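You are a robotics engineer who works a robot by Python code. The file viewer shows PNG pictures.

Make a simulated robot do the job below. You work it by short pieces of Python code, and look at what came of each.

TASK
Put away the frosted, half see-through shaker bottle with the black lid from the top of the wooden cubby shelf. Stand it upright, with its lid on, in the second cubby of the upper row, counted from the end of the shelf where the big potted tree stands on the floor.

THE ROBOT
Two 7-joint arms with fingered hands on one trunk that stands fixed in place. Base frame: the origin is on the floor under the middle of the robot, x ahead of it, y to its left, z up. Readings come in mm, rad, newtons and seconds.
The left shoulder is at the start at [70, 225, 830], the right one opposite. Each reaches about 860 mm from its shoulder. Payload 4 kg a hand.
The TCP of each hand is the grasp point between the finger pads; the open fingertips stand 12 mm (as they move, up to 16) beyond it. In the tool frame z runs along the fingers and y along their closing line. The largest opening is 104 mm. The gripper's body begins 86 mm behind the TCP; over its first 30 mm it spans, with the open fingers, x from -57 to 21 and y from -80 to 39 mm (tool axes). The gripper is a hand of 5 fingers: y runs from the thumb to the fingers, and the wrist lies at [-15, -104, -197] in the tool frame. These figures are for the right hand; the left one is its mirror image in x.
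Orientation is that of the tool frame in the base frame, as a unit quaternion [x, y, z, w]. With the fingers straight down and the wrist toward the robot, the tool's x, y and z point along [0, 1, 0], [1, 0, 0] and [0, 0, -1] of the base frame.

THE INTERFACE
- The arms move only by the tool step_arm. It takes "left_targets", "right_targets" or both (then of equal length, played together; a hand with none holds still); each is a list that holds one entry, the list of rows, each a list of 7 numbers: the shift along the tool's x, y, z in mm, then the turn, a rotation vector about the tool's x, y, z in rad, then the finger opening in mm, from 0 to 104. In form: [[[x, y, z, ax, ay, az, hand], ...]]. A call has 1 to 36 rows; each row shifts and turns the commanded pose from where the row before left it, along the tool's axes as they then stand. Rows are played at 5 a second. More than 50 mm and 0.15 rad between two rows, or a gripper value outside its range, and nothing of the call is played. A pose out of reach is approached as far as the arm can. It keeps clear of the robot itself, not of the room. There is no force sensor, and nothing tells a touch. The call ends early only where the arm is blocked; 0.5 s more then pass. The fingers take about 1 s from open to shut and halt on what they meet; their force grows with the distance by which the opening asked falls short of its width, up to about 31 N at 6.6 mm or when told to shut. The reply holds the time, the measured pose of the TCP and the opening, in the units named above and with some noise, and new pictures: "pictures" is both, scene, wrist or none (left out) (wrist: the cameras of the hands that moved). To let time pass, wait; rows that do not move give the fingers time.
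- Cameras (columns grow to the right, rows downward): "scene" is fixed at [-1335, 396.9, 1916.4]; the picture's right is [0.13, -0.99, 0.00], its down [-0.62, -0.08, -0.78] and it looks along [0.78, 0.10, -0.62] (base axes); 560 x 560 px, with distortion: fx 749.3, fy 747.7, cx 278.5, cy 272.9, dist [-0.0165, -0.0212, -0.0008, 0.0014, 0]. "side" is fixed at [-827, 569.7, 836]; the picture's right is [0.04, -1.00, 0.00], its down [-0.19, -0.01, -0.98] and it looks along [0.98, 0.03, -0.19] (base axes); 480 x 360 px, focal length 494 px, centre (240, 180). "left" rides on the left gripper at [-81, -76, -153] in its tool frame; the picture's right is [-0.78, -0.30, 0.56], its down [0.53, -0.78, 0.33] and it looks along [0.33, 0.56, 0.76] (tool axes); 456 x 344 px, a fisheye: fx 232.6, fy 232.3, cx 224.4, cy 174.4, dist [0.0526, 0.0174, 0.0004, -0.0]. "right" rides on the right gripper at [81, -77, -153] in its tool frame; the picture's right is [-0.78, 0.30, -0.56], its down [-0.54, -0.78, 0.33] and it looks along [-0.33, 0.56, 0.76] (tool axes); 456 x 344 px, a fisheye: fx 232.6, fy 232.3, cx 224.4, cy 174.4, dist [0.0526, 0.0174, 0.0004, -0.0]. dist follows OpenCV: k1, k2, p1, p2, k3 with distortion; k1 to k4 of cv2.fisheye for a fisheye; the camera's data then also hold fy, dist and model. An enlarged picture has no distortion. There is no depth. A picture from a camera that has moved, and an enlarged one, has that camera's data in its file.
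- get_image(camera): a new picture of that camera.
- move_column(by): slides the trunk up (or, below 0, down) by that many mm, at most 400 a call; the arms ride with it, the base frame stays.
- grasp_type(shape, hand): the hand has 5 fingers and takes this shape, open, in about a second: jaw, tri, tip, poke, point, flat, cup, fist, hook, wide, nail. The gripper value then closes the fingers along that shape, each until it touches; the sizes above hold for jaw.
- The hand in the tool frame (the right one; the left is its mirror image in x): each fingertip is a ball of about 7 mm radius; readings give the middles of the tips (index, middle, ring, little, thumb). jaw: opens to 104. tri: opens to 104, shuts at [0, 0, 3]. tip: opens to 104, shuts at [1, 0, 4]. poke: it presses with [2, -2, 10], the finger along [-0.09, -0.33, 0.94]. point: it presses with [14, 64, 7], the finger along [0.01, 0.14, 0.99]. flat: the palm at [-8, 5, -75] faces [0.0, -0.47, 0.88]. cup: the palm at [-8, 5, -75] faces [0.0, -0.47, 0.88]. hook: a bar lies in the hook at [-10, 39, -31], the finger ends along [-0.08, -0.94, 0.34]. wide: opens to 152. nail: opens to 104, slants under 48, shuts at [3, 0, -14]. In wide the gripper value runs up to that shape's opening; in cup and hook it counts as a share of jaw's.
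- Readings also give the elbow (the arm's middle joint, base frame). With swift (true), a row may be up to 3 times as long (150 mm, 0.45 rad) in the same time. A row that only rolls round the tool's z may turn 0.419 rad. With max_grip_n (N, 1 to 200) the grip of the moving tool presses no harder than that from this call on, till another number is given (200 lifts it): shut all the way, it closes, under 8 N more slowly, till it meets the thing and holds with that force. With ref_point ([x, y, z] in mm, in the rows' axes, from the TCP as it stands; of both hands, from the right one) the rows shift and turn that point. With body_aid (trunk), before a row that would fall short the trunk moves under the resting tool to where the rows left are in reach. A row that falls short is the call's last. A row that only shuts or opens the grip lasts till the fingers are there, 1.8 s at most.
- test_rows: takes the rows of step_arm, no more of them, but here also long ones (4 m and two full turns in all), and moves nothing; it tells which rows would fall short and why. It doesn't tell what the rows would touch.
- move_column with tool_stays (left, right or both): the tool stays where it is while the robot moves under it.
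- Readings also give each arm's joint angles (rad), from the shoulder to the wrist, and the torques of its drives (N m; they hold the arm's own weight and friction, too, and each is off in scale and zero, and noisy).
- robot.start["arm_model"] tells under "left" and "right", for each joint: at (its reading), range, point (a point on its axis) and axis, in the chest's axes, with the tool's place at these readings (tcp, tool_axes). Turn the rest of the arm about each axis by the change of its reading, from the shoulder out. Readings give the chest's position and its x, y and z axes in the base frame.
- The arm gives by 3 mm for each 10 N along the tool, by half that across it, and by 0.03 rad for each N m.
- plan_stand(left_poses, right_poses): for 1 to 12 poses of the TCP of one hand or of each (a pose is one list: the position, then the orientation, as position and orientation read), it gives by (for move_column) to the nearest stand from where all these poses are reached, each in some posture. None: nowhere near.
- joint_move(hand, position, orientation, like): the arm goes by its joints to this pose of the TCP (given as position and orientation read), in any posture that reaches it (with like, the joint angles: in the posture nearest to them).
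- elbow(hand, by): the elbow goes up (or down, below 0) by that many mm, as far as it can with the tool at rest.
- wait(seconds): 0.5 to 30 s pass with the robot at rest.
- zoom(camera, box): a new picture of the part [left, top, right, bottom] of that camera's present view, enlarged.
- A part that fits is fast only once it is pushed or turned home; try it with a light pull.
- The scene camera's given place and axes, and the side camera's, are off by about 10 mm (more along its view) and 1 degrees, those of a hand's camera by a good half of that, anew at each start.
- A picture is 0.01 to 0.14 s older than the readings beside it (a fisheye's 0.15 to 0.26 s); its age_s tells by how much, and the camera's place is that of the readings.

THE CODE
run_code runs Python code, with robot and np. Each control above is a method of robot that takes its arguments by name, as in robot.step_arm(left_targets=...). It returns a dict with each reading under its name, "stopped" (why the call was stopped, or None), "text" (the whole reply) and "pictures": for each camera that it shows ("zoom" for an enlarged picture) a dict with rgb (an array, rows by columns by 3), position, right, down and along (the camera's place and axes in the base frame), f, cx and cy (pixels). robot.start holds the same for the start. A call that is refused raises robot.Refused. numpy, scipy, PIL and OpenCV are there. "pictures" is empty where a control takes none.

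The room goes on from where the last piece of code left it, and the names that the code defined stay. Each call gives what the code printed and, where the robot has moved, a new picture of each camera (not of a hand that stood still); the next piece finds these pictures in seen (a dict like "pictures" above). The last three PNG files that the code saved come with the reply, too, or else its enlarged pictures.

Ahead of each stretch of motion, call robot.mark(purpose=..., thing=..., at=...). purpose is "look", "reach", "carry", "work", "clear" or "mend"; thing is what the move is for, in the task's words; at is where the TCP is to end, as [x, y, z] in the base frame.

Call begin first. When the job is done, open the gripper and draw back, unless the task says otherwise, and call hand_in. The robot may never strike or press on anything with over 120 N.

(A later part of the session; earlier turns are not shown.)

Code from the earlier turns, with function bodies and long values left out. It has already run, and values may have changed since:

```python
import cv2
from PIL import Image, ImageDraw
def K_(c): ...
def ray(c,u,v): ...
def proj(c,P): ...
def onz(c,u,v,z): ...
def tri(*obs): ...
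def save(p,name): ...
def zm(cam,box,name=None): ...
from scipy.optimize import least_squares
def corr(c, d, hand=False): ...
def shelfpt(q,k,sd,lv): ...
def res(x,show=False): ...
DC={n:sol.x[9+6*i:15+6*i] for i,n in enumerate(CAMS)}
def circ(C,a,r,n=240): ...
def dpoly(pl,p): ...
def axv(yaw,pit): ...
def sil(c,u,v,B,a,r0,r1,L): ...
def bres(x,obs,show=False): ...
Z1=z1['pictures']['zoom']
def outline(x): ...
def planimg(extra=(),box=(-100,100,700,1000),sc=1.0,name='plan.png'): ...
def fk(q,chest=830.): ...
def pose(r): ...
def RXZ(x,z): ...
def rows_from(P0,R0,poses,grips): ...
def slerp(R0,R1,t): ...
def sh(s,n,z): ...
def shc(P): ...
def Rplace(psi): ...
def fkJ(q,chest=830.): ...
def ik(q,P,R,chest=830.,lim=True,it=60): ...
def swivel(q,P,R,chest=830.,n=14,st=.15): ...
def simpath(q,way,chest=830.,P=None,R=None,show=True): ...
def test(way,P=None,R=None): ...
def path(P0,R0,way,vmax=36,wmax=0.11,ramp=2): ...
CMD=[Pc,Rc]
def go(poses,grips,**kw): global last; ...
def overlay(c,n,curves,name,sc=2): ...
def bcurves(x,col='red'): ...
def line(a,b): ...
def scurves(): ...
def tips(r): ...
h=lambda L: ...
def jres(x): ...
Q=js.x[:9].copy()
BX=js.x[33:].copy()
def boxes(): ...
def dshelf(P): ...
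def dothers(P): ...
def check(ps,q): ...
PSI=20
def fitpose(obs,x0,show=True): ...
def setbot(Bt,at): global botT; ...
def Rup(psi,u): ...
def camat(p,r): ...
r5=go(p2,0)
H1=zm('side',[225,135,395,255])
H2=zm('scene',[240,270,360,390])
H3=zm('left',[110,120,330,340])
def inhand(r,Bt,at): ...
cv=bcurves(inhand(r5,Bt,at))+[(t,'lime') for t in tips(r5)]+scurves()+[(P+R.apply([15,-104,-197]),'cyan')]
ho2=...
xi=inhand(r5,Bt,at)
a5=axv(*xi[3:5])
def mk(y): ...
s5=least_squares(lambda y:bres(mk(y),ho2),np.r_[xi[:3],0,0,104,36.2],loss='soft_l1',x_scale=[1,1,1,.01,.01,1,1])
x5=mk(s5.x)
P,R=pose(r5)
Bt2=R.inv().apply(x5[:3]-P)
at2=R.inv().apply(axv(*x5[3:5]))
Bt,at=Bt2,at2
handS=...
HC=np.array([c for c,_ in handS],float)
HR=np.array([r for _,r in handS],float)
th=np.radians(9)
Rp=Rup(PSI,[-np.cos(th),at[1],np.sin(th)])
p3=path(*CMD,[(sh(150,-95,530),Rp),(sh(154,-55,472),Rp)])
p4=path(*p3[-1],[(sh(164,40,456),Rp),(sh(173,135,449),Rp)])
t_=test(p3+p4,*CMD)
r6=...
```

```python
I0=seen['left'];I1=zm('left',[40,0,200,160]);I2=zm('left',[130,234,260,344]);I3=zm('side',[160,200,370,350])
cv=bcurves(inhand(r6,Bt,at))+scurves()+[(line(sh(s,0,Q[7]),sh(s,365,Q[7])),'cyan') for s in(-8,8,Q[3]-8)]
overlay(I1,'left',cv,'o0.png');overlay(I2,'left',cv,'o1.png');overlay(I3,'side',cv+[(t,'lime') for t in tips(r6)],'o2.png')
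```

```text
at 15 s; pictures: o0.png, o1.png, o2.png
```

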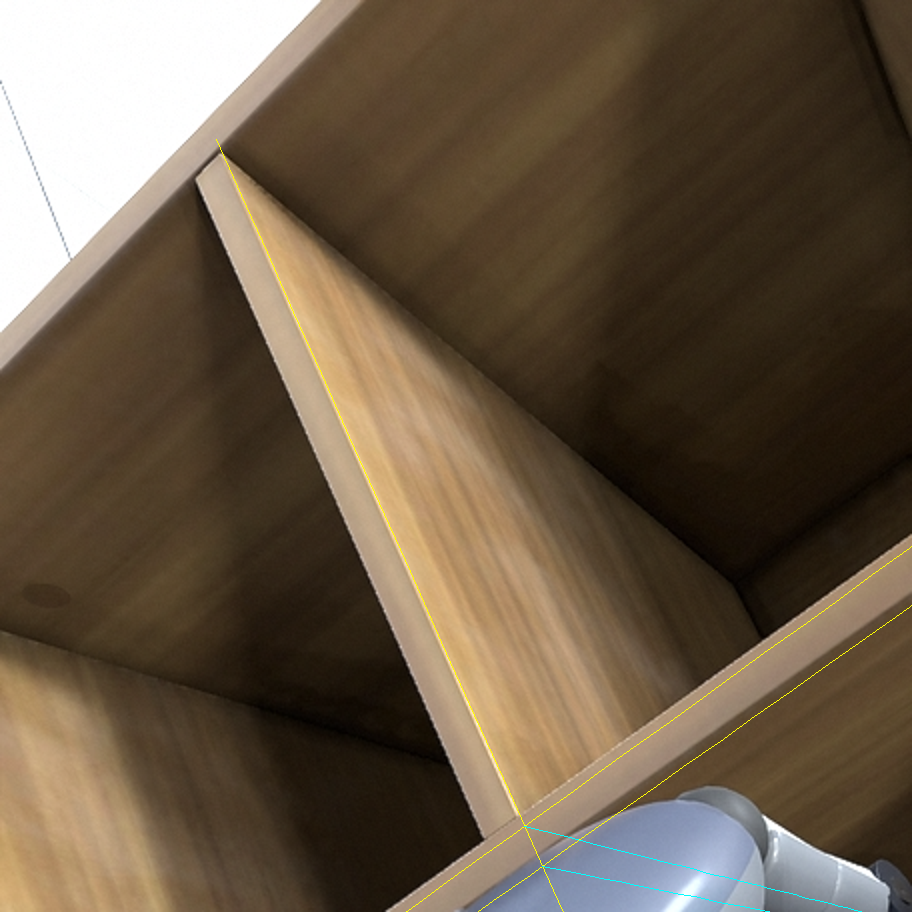

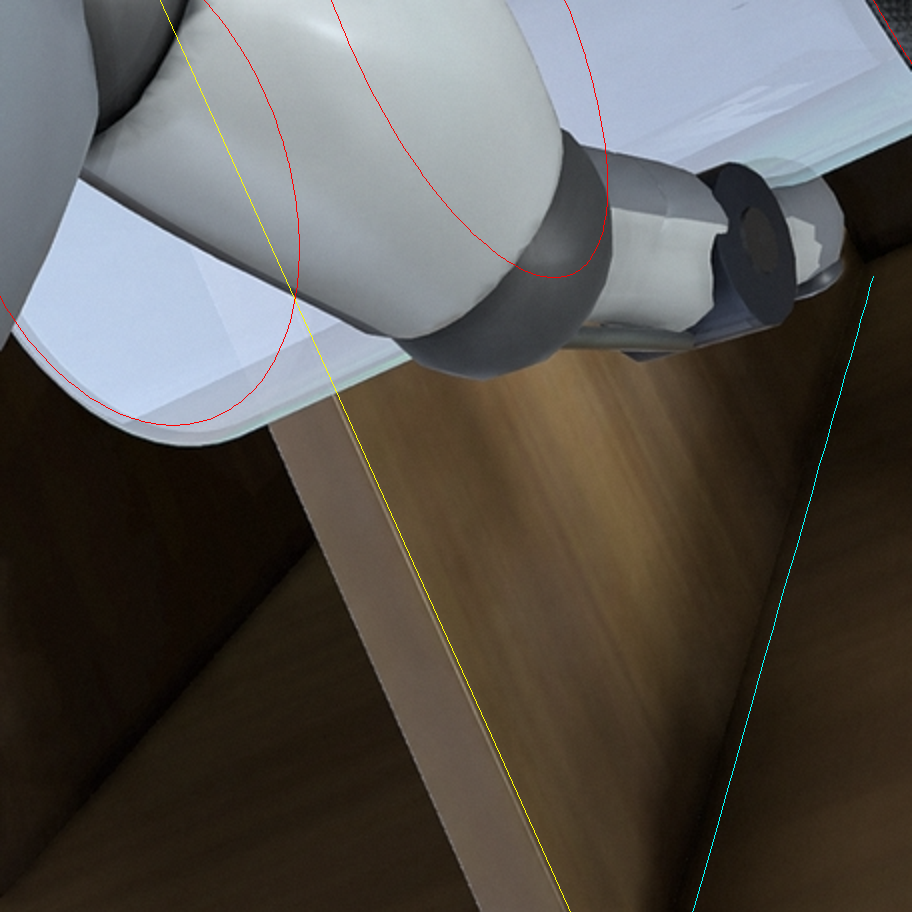

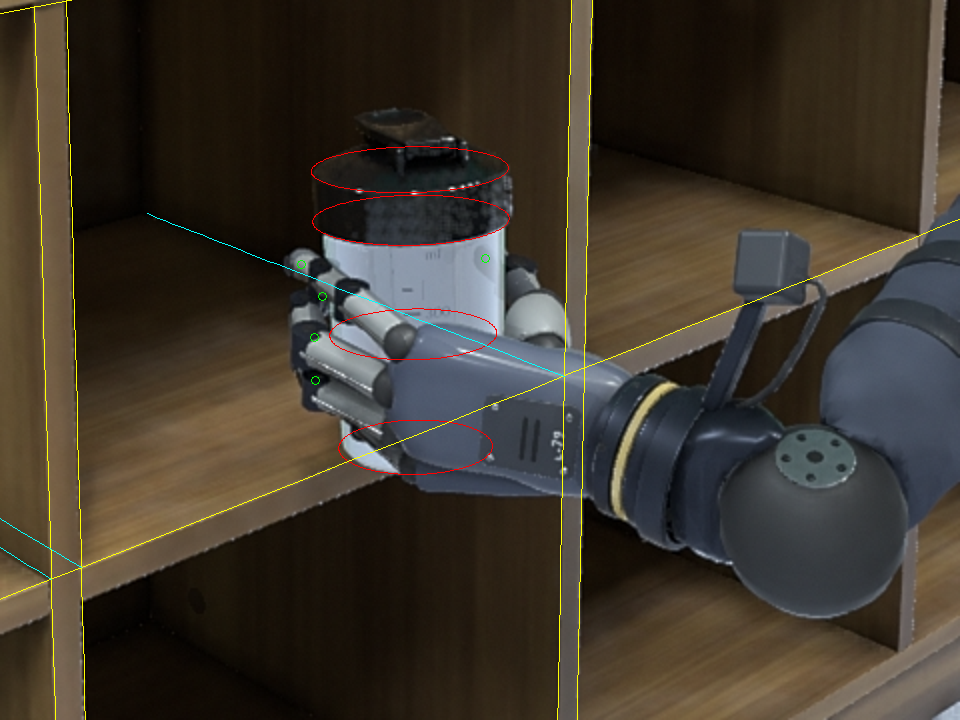

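```python
p4=path(*CMD,[(sh(164,40,457),Rp),(sh(172,125,450),Rp),(sh(173,135,442),Rp)],vmax=30)
check(p4[-3:],np.array(last['left_joint angles']))
robot.mark(purpose='carry',thing='frosted shaker bottle with the black lid',at=[float(v) for v in sh(173,135,437)])
r7=go(p4,0);print(r7['left_joint torques'],r7['left_fingertips'])
J1=zm('side',[200,190,340,300]);J2=zm('left',[100,210,234,344])
cv=bcurves(inhand(r7,Bt,at))+scurves()
overlay(J1,'side',cv+[(t,'lime') for t in tips(r7)],'o0.png');overlay(J2,'left',cv,'o1.png')
```

```text
0 [171. 110. 452.] bottle 15.0 104.0 hand 26.0 138.0 arm 66.0 206.0 q [ 0.7   0.17  2.34  1.36  1.23 -1.27 -0.53] 0.0
1 [172. 128. 448.] bottle 11.0 108.0 hand 22.0 131.0 arm 48.0 201.0 q [ 0.7   0.19  2.33  1.3   1.22 -1.24 -0.57] 0.0
2 [173. 135. 442.] bottle 5.0 114.0 hand 16.0 133.0 arm 39.0 202.0 q [ 0.69  0.21  2.33  1.25  1.23 -1.23 -0.61] 0.0
stopped None t 17.9 P [301.5 699.4 440.3] err [-0.789 -0.522 -1.7  ] [-0.     0.004  0.   ] gap 72.3
q [0.688, 0.204, 2.321, 1.25, 1.237, -1.229, -0.604] elbow [261.0, 306.2, 577.5] chest [0.7, 1.2, 828.2]
[7.88, 8.13, -3.07, 3.45, 1.15, -0.96, -0.09] [[-4.8, 46.2, 6.4], [10.4, 37.2, 3.6], [26.3, 40.6, 0.5], [41.6, 44.0, -12.7], [-1.1, -41.7, 2.8]]
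at 18 s; pictures: scene, left, side, o0.png, o1.png
```

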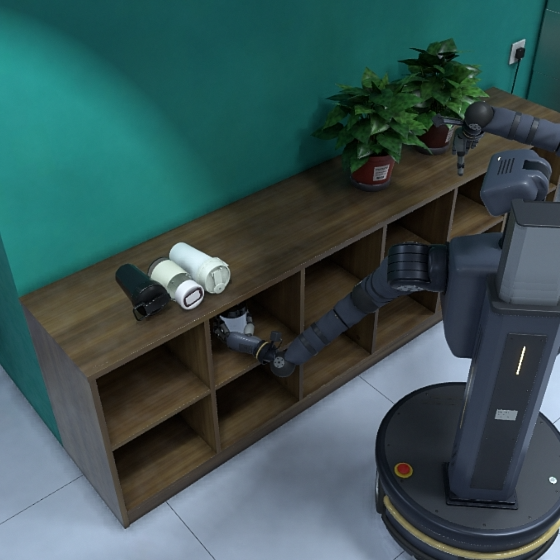

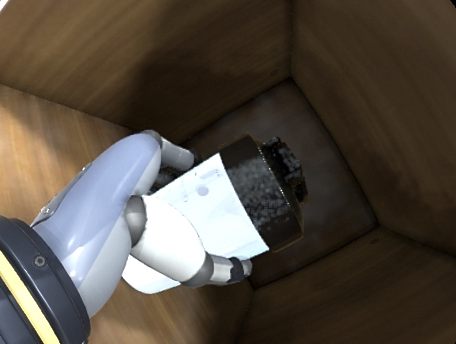

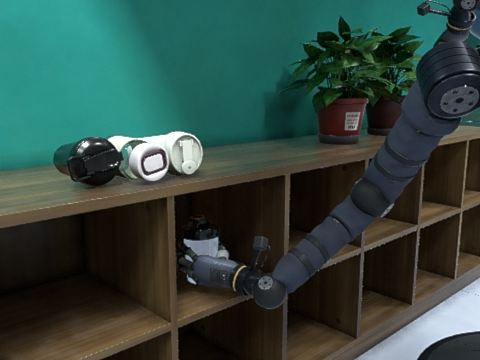

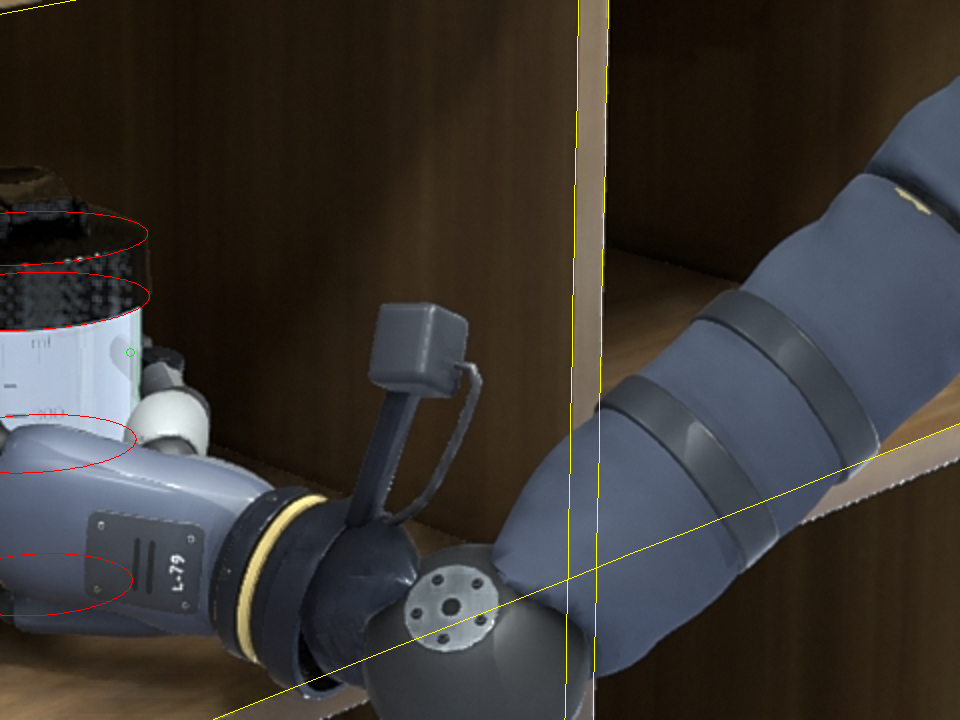

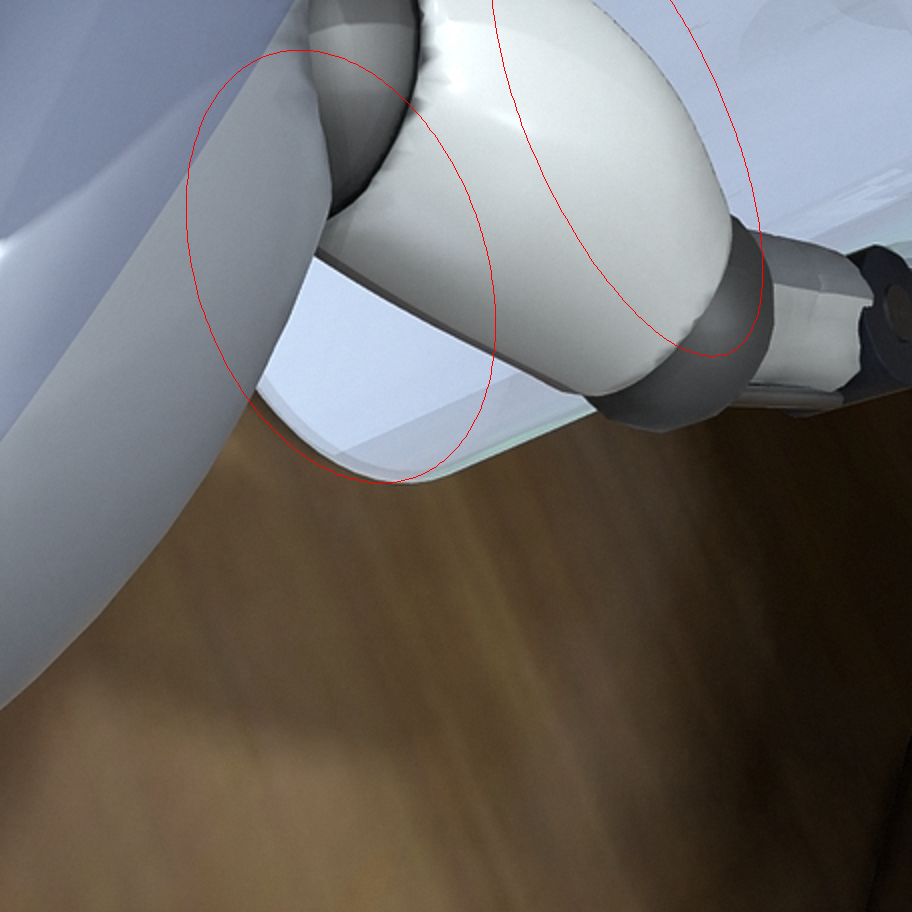

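```python
K0=zm('left',[110,120,330,340])
r8=go([(CMD[0]+[0,0,-2.5],Rp),(CMD[0]+[0,0,-4.5],Rp)],0);print(r7['left_joint torques'],r8['left_joint torques'],r8['left_fingertips'])
K1=zm('left',[110,120,330,340]);K2=zm('side',[165,205,285,315],'o1.png')
def flick(A,B,name):
    g=lambda c:cv2.cvtColor(c['rgb'],cv2.COLOR_RGB2GRAY)
    Image.fromarray(np.stack([g(A),g(B),g(B)],-1)).resize((912,912),Image.BICUBIC).save(name)
flick(K0,K1,'o0.png')
Jm=fkJ(np.array(r8['left_joint angles']))[3];print('torque per N up',-Jm[2]*.3)
```

```text
stopped None t 18.8 P [302.3 702.  438.3] err [0.011 2.078 0.8  ] [-0.     0.004  0.   ] gap 72.3
q [0.688, 0.218, 2.34, 1.227, 1.229, -1.239, -0.621] elbow [262.3, 310.2, 571.7] chest [-0.3, 0.1, 831.5]
[7.88, 8.13, -3.07, 3.45, 1.15, -0.96, -0.09] [7.51, 7.12, -2.71, 3.33, 0.66, -0.74, -0.17] [[-6.1, 46.6, 6.0], [10.4, 37.2, 3.6], [26.3, 40.6, 0.5], [41.6, 44.0, -12.7], [-1.1, -41.7, 2.8]]
torque per N up [-0.232 -0.367  0.244 -0.152 -0.17   0.135 -0.034]
at 19 s; pictures: scene, left, side, o1.png, o0.png
```

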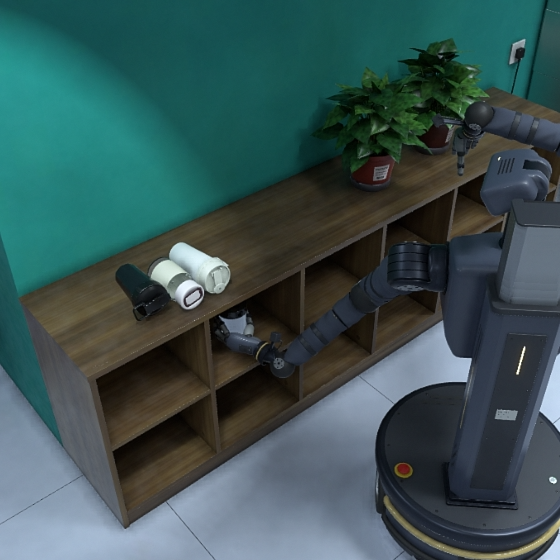

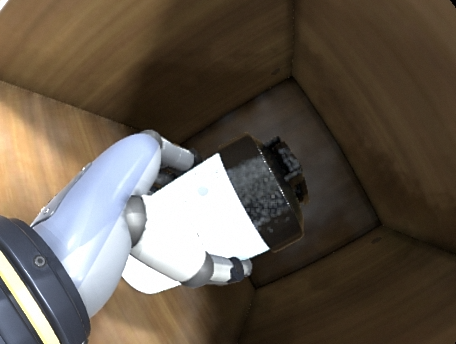

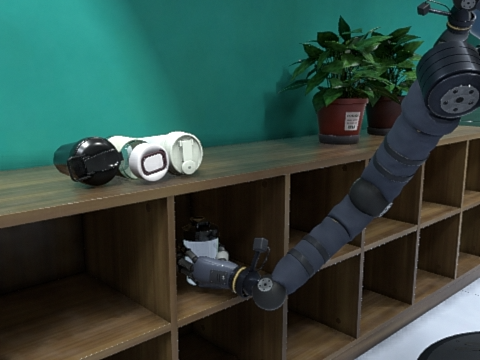

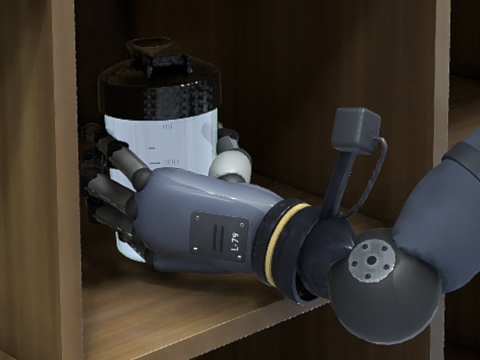

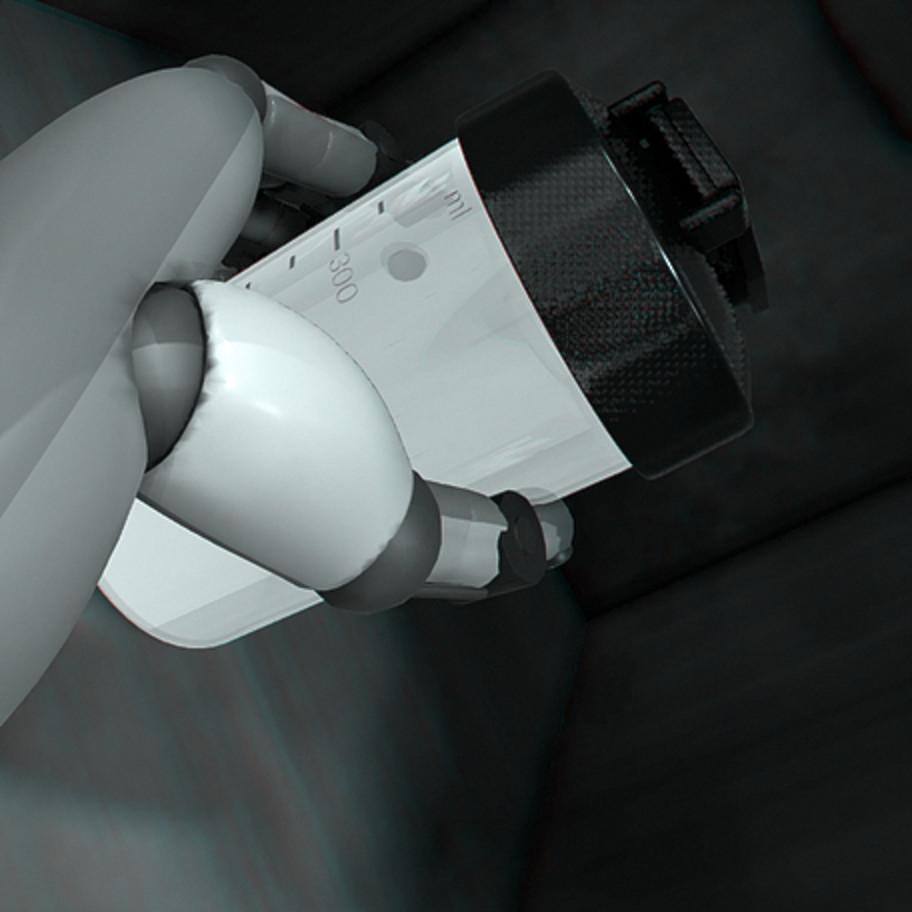

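```python
robot.mark(purpose='clear',thing='frosted shaker bottle with the black lid',at=[float(v) for v in sh(125,-90,470)])
pz=(CMD[0]+[0,0,-1],Rp)
r9=go([pz]*5,[75,80,86,95,104]);print(r9['left_joint torques'],r9['left_fingertips'])
K3=zm('left',[110,120,330,340]);K4=zm('side',[165,205,285,315])
```

```text
stopped None t 20.8 P [301.8 699.5 435.9] err [-0.489 -0.422 -0.6  ] [-0.     0.004  0.   ] gap 101.7
q [0.684, 0.216, 2.342, 1.222, 1.232, -1.239, -0.625] elbow [259.7, 309.8, 573.9] chest [-0.3, 0.2, 831.4]
[7.86, 7.72, -2.95, 3.43, 0.88, -0.88, -0.16] [[-5.4, 54.7, 4.8], [11.3, 59.4, 3.9], [28.1, 60.4, 0.0], [42.2, 54.6, -18.5], [0.2, -60.0, 2.3]]
at 21 s; pictures: scene, left, side, 081_zoom.png, 082_zoom.png
```

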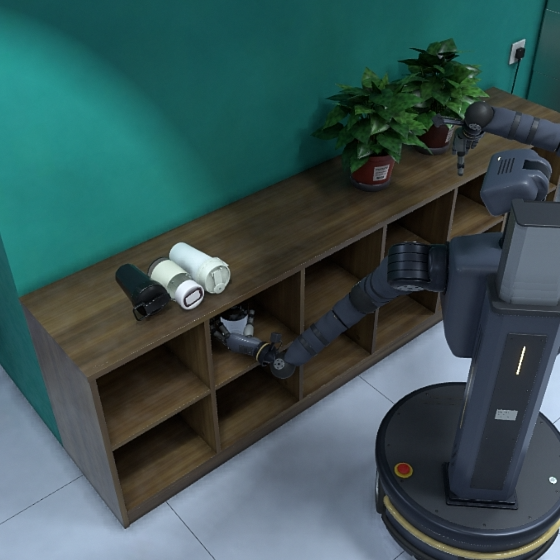

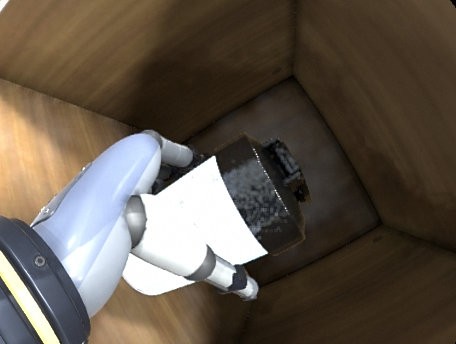

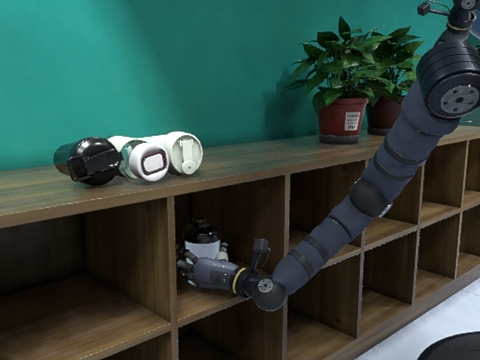

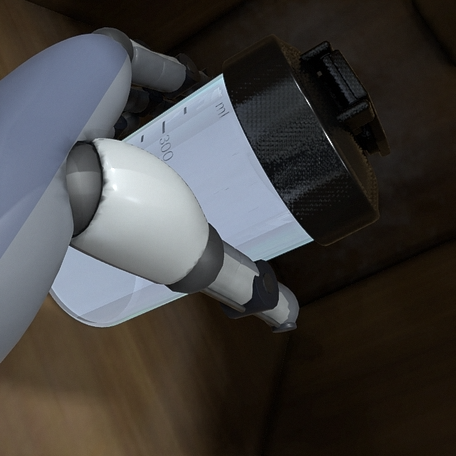

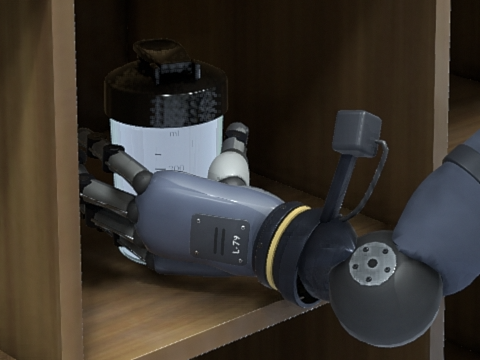

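```python
ko=[(K3,'left','bot',[(50,293),(70,316),(98,327)]),(K3,'left','body',[(135,130),(180,101),(218,76),(125,320),(185,295),(270,260),(310,243)]),(K3,'left','lids',[(235,55),(260,40),(335,243),(365,229)]),(K3,'left','lid0',[(222,75),(240,135),(275,195),(312,241)]),
(K4,'side','lids',[(104,90),(104,110),(228,85),(229,105)]),(K4,'side','body',[(111,125),(113,150),(222,118)]),(K4,'side','lid0',[(130,124),(165,127),(205,122)]),(K4,'side','bot',[(125,257),(142,264)])]
xi=inhand(r9,Bt,at);a5=np.array([0,0,1.])
def mk2(y):
    a_=np.array([y[3]+1e-4,y[4],1]);a_/=np.linalg.norm(a_);return np.r_[y[:3],np.arctan2(a_[1],a_[0]),np.arcsin(a_[2]),BX[5:]]
s9=least_squares(lambda y:bres(mk2(y),ko),np.r_[xi[:3],0.01,0.01],loss='soft_l1',x_scale=[1,1,1,.01,.01])
x9=mk2(s9.x);bres(x9,ko,True);print(s9.x,shc(x9[:3]))
P,R=pose(r9);print('axis at tcp height, tool',R.inv().apply(x9[:3]+axv(*x9[3:5])*79-P))
zh=Rp.apply([0,0,1]);zh[2]=0;zh/=np.linalg.norm(zh);yh=np.cross(zh,[0,0,-1.])
c=(x9[:3]+axv(*x9[3:5])*79-P)@yh;print('lateral',c)
w=[(CMD[0]-zh*25+yh*np.clip(c,-3,3)+[0,0,3],Rp),(CMD[0]-zh*70+yh*np.clip(c,-3,3)+[0,0,9],Rp),(sh(140,-10,462),Rp),(sh(140,-100,478),Rp)]
p5=path(*CMD,w,vmax=32)
q=np.array(last['left_joint angles'])
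for p,r in p5:
    q,e,pts=ik(q,p,r);H=p+r.apply(HC);T=p+r.apply(np.array(r9['left_fingertips']))
    print(shc(p).round(),'shelf',(dshelf(H)-HR).min().round(),'tips',(np.linalg.norm((T-x9[:3])[:,:2],axis=1)-47).round(),q.round(2))
print(test(p5,*CMD))
```

```text
left bot [1.523 0.178 0.978]
left body [ 3.501  1.686  0.491  1.271  0.871  0.555 -0.012]
left lids [ 0.18  -0.368  0.05   0.1  ]
left lid0 [0.692 2.103 0.579 0.079]
side lids [ 1.047  1.174 -0.043  1.155]
side body [ 0.168 -0.282 -0.222]
side lid0 [1.407 2.137 2.321]
side bot [0.672 0.967]
[295.457 694.056 356.573  -0.014  -0.018] [172.347 126.019 356.573]
axis at tcp height, tool [-1.172 -3.877 -9.302]
lateral -3.9021092109213202
[170. 125. 438.] shelf 11.0 tips [ 9. 14. 16. 12. 11.] [ 0.68  0.21  2.35  1.25  1.23 -1.25 -0.6 ]
[163. 106. 440.] shelf 14.0 tips [10. 15. 16. 18. 16.] [ 0.66  0.19  2.36  1.3   1.24 -1.29 -0.56]
[150.  79. 444.] shelf 18.0 tips [26. 29. 31. 38. 30.] [ 0.63  0.17  2.38  1.36  1.25 -1.33 -0.49]
[142.  50. 449.] shelf 24.0 tips [46. 47. 49. 60. 55.] [ 0.61  0.15  2.41  1.44  1.27 -1.38 -0.43]
[140.  20. 456.] shelf 39.0 tips [66. 66. 68. 81. 84.] [ 0.59  0.11  2.43  1.51  1.29 -1.42 -0.37]
[140. -10. 462.] shelf 50.0 tips [ 89.  88.  90. 104. 113.] [ 0.57  0.08  2.47  1.58  1.32 -1.47 -0.32]
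[139. -40. 468.] shelf 61.0 tips [114. 113. 115. 130. 143.] [ 0.55  0.05  2.51  1.64  1.36 -1.52 -0.27]
[139. -70. 473.] shelf 76.0 tips [141. 139. 141. 157. 173.] [ 0.52  0.02  2.55  1.69  1.4  -1.56 -0.23]
[140. -90. 476.] shelf 90.0 tips [159. 157. 159. 175. 193.] [ 0.49 -0.02  2.55  1.72  1.46 -1.56 -0.2 ]
[ 140. -100.  478.] shelf 97.0 tips [168. 166. 168. 184. 203.] [ 0.48 -0.04  2.56  1.73  1.47 -1.58 -0.19]
every row is in reach
at 21 s; pictures: scene, side
```

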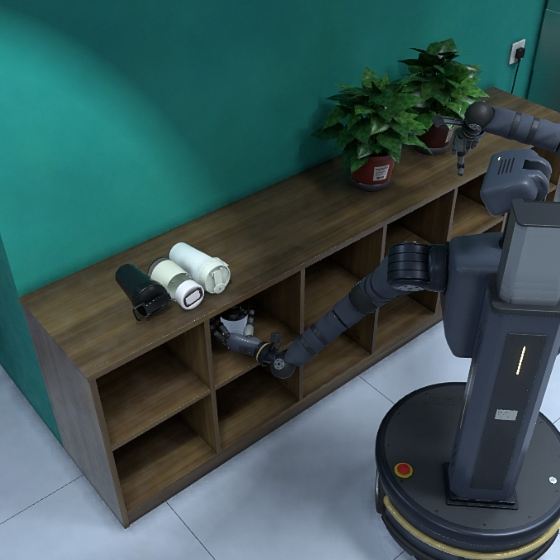

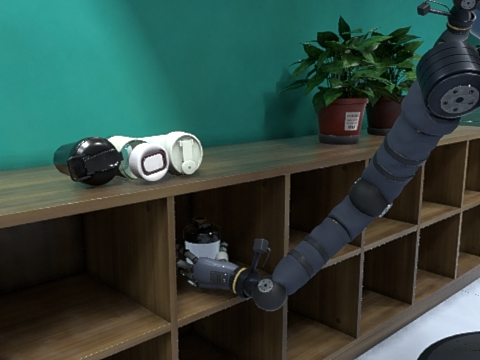

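```python
robot.mark(purpose='clear',thing='frosted shaker bottle with the black lid',at=[float(v) for v in p5[-1][0]])
r10=go(p5,104)
M1=zm('side',[150,190,300,320],'o0.png');M2=zm('scene',[100,220,320,420],'o1.png')
M3=zm('scene',[100,200,280,340]);flick(Z1,M3,'o2.png')
```

```text
stopped None t 23.3 P [113.1 557.5 478.3] err [ 0.799 -0.231  0.3  ] [-0.     0.004  0.   ] gap 101.7
q [0.48, -0.035, 2.562, 1.731, 1.473, -1.578, -0.185] elbow [208.3, 224.1, 529.2] chest [1.0, -0.1, 830.3]
at 23 s; pictures: scene, left, side, o0.png, o1.png, o2.png
```

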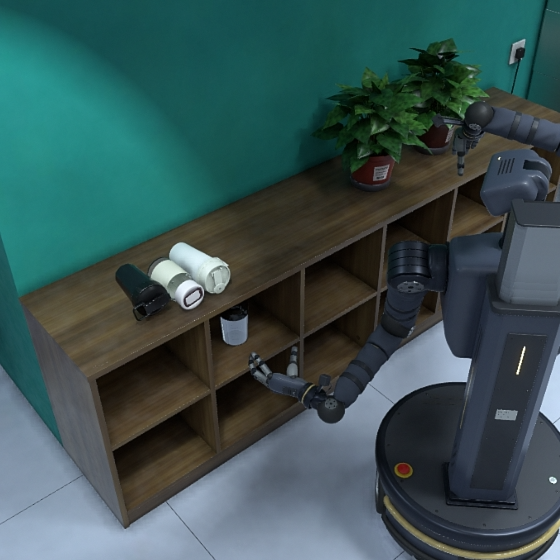

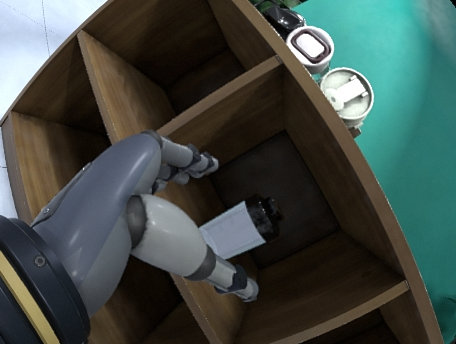

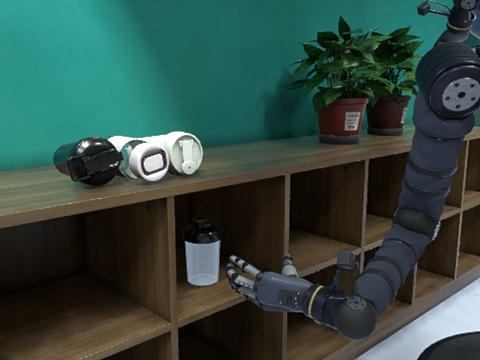

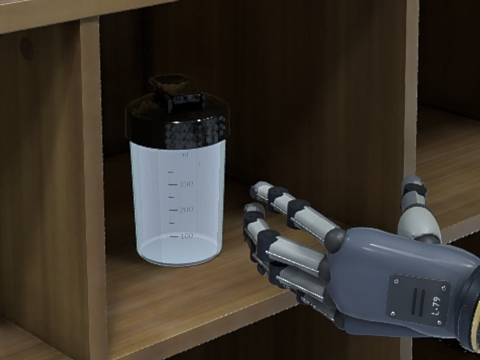

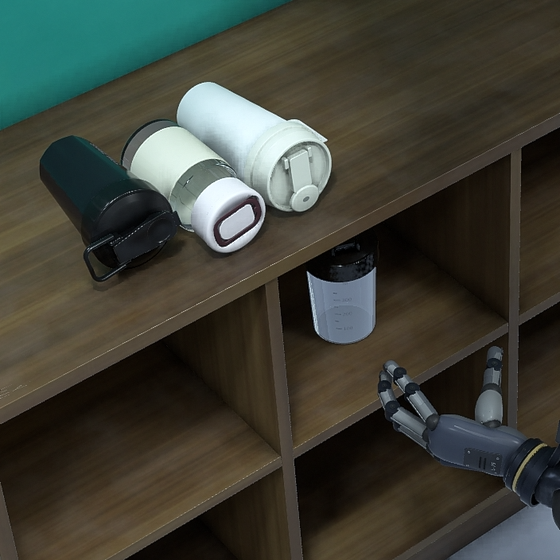

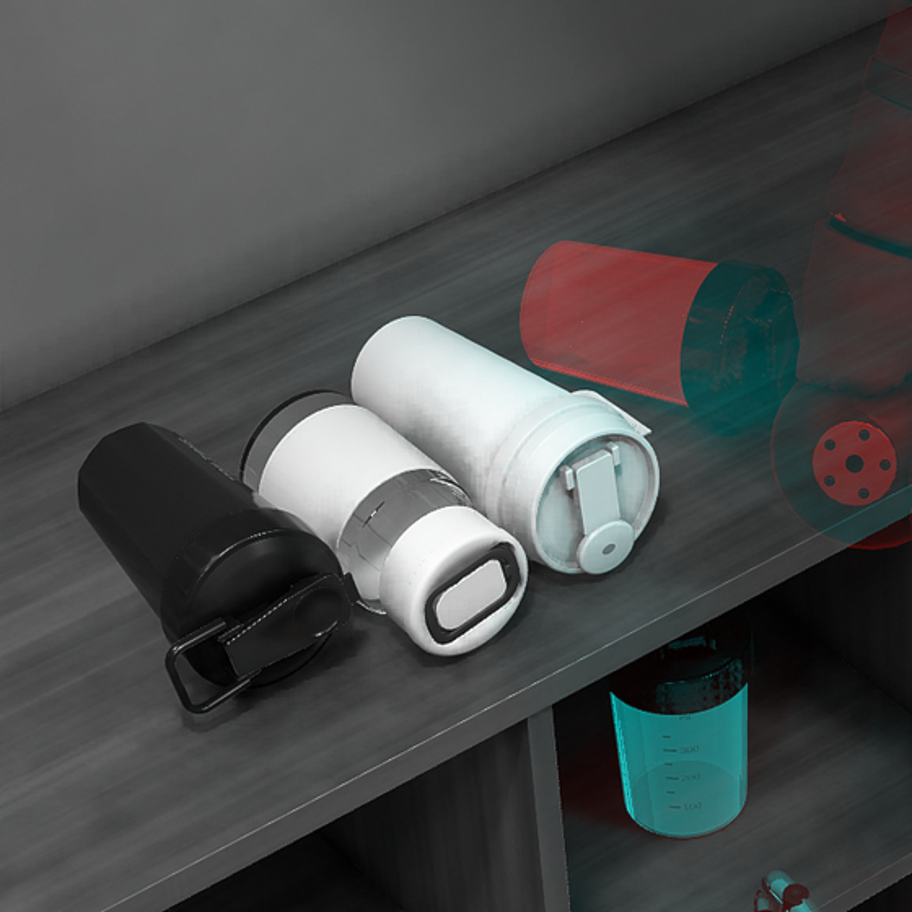

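Request:
hand_in()

```text
Handed in.
```

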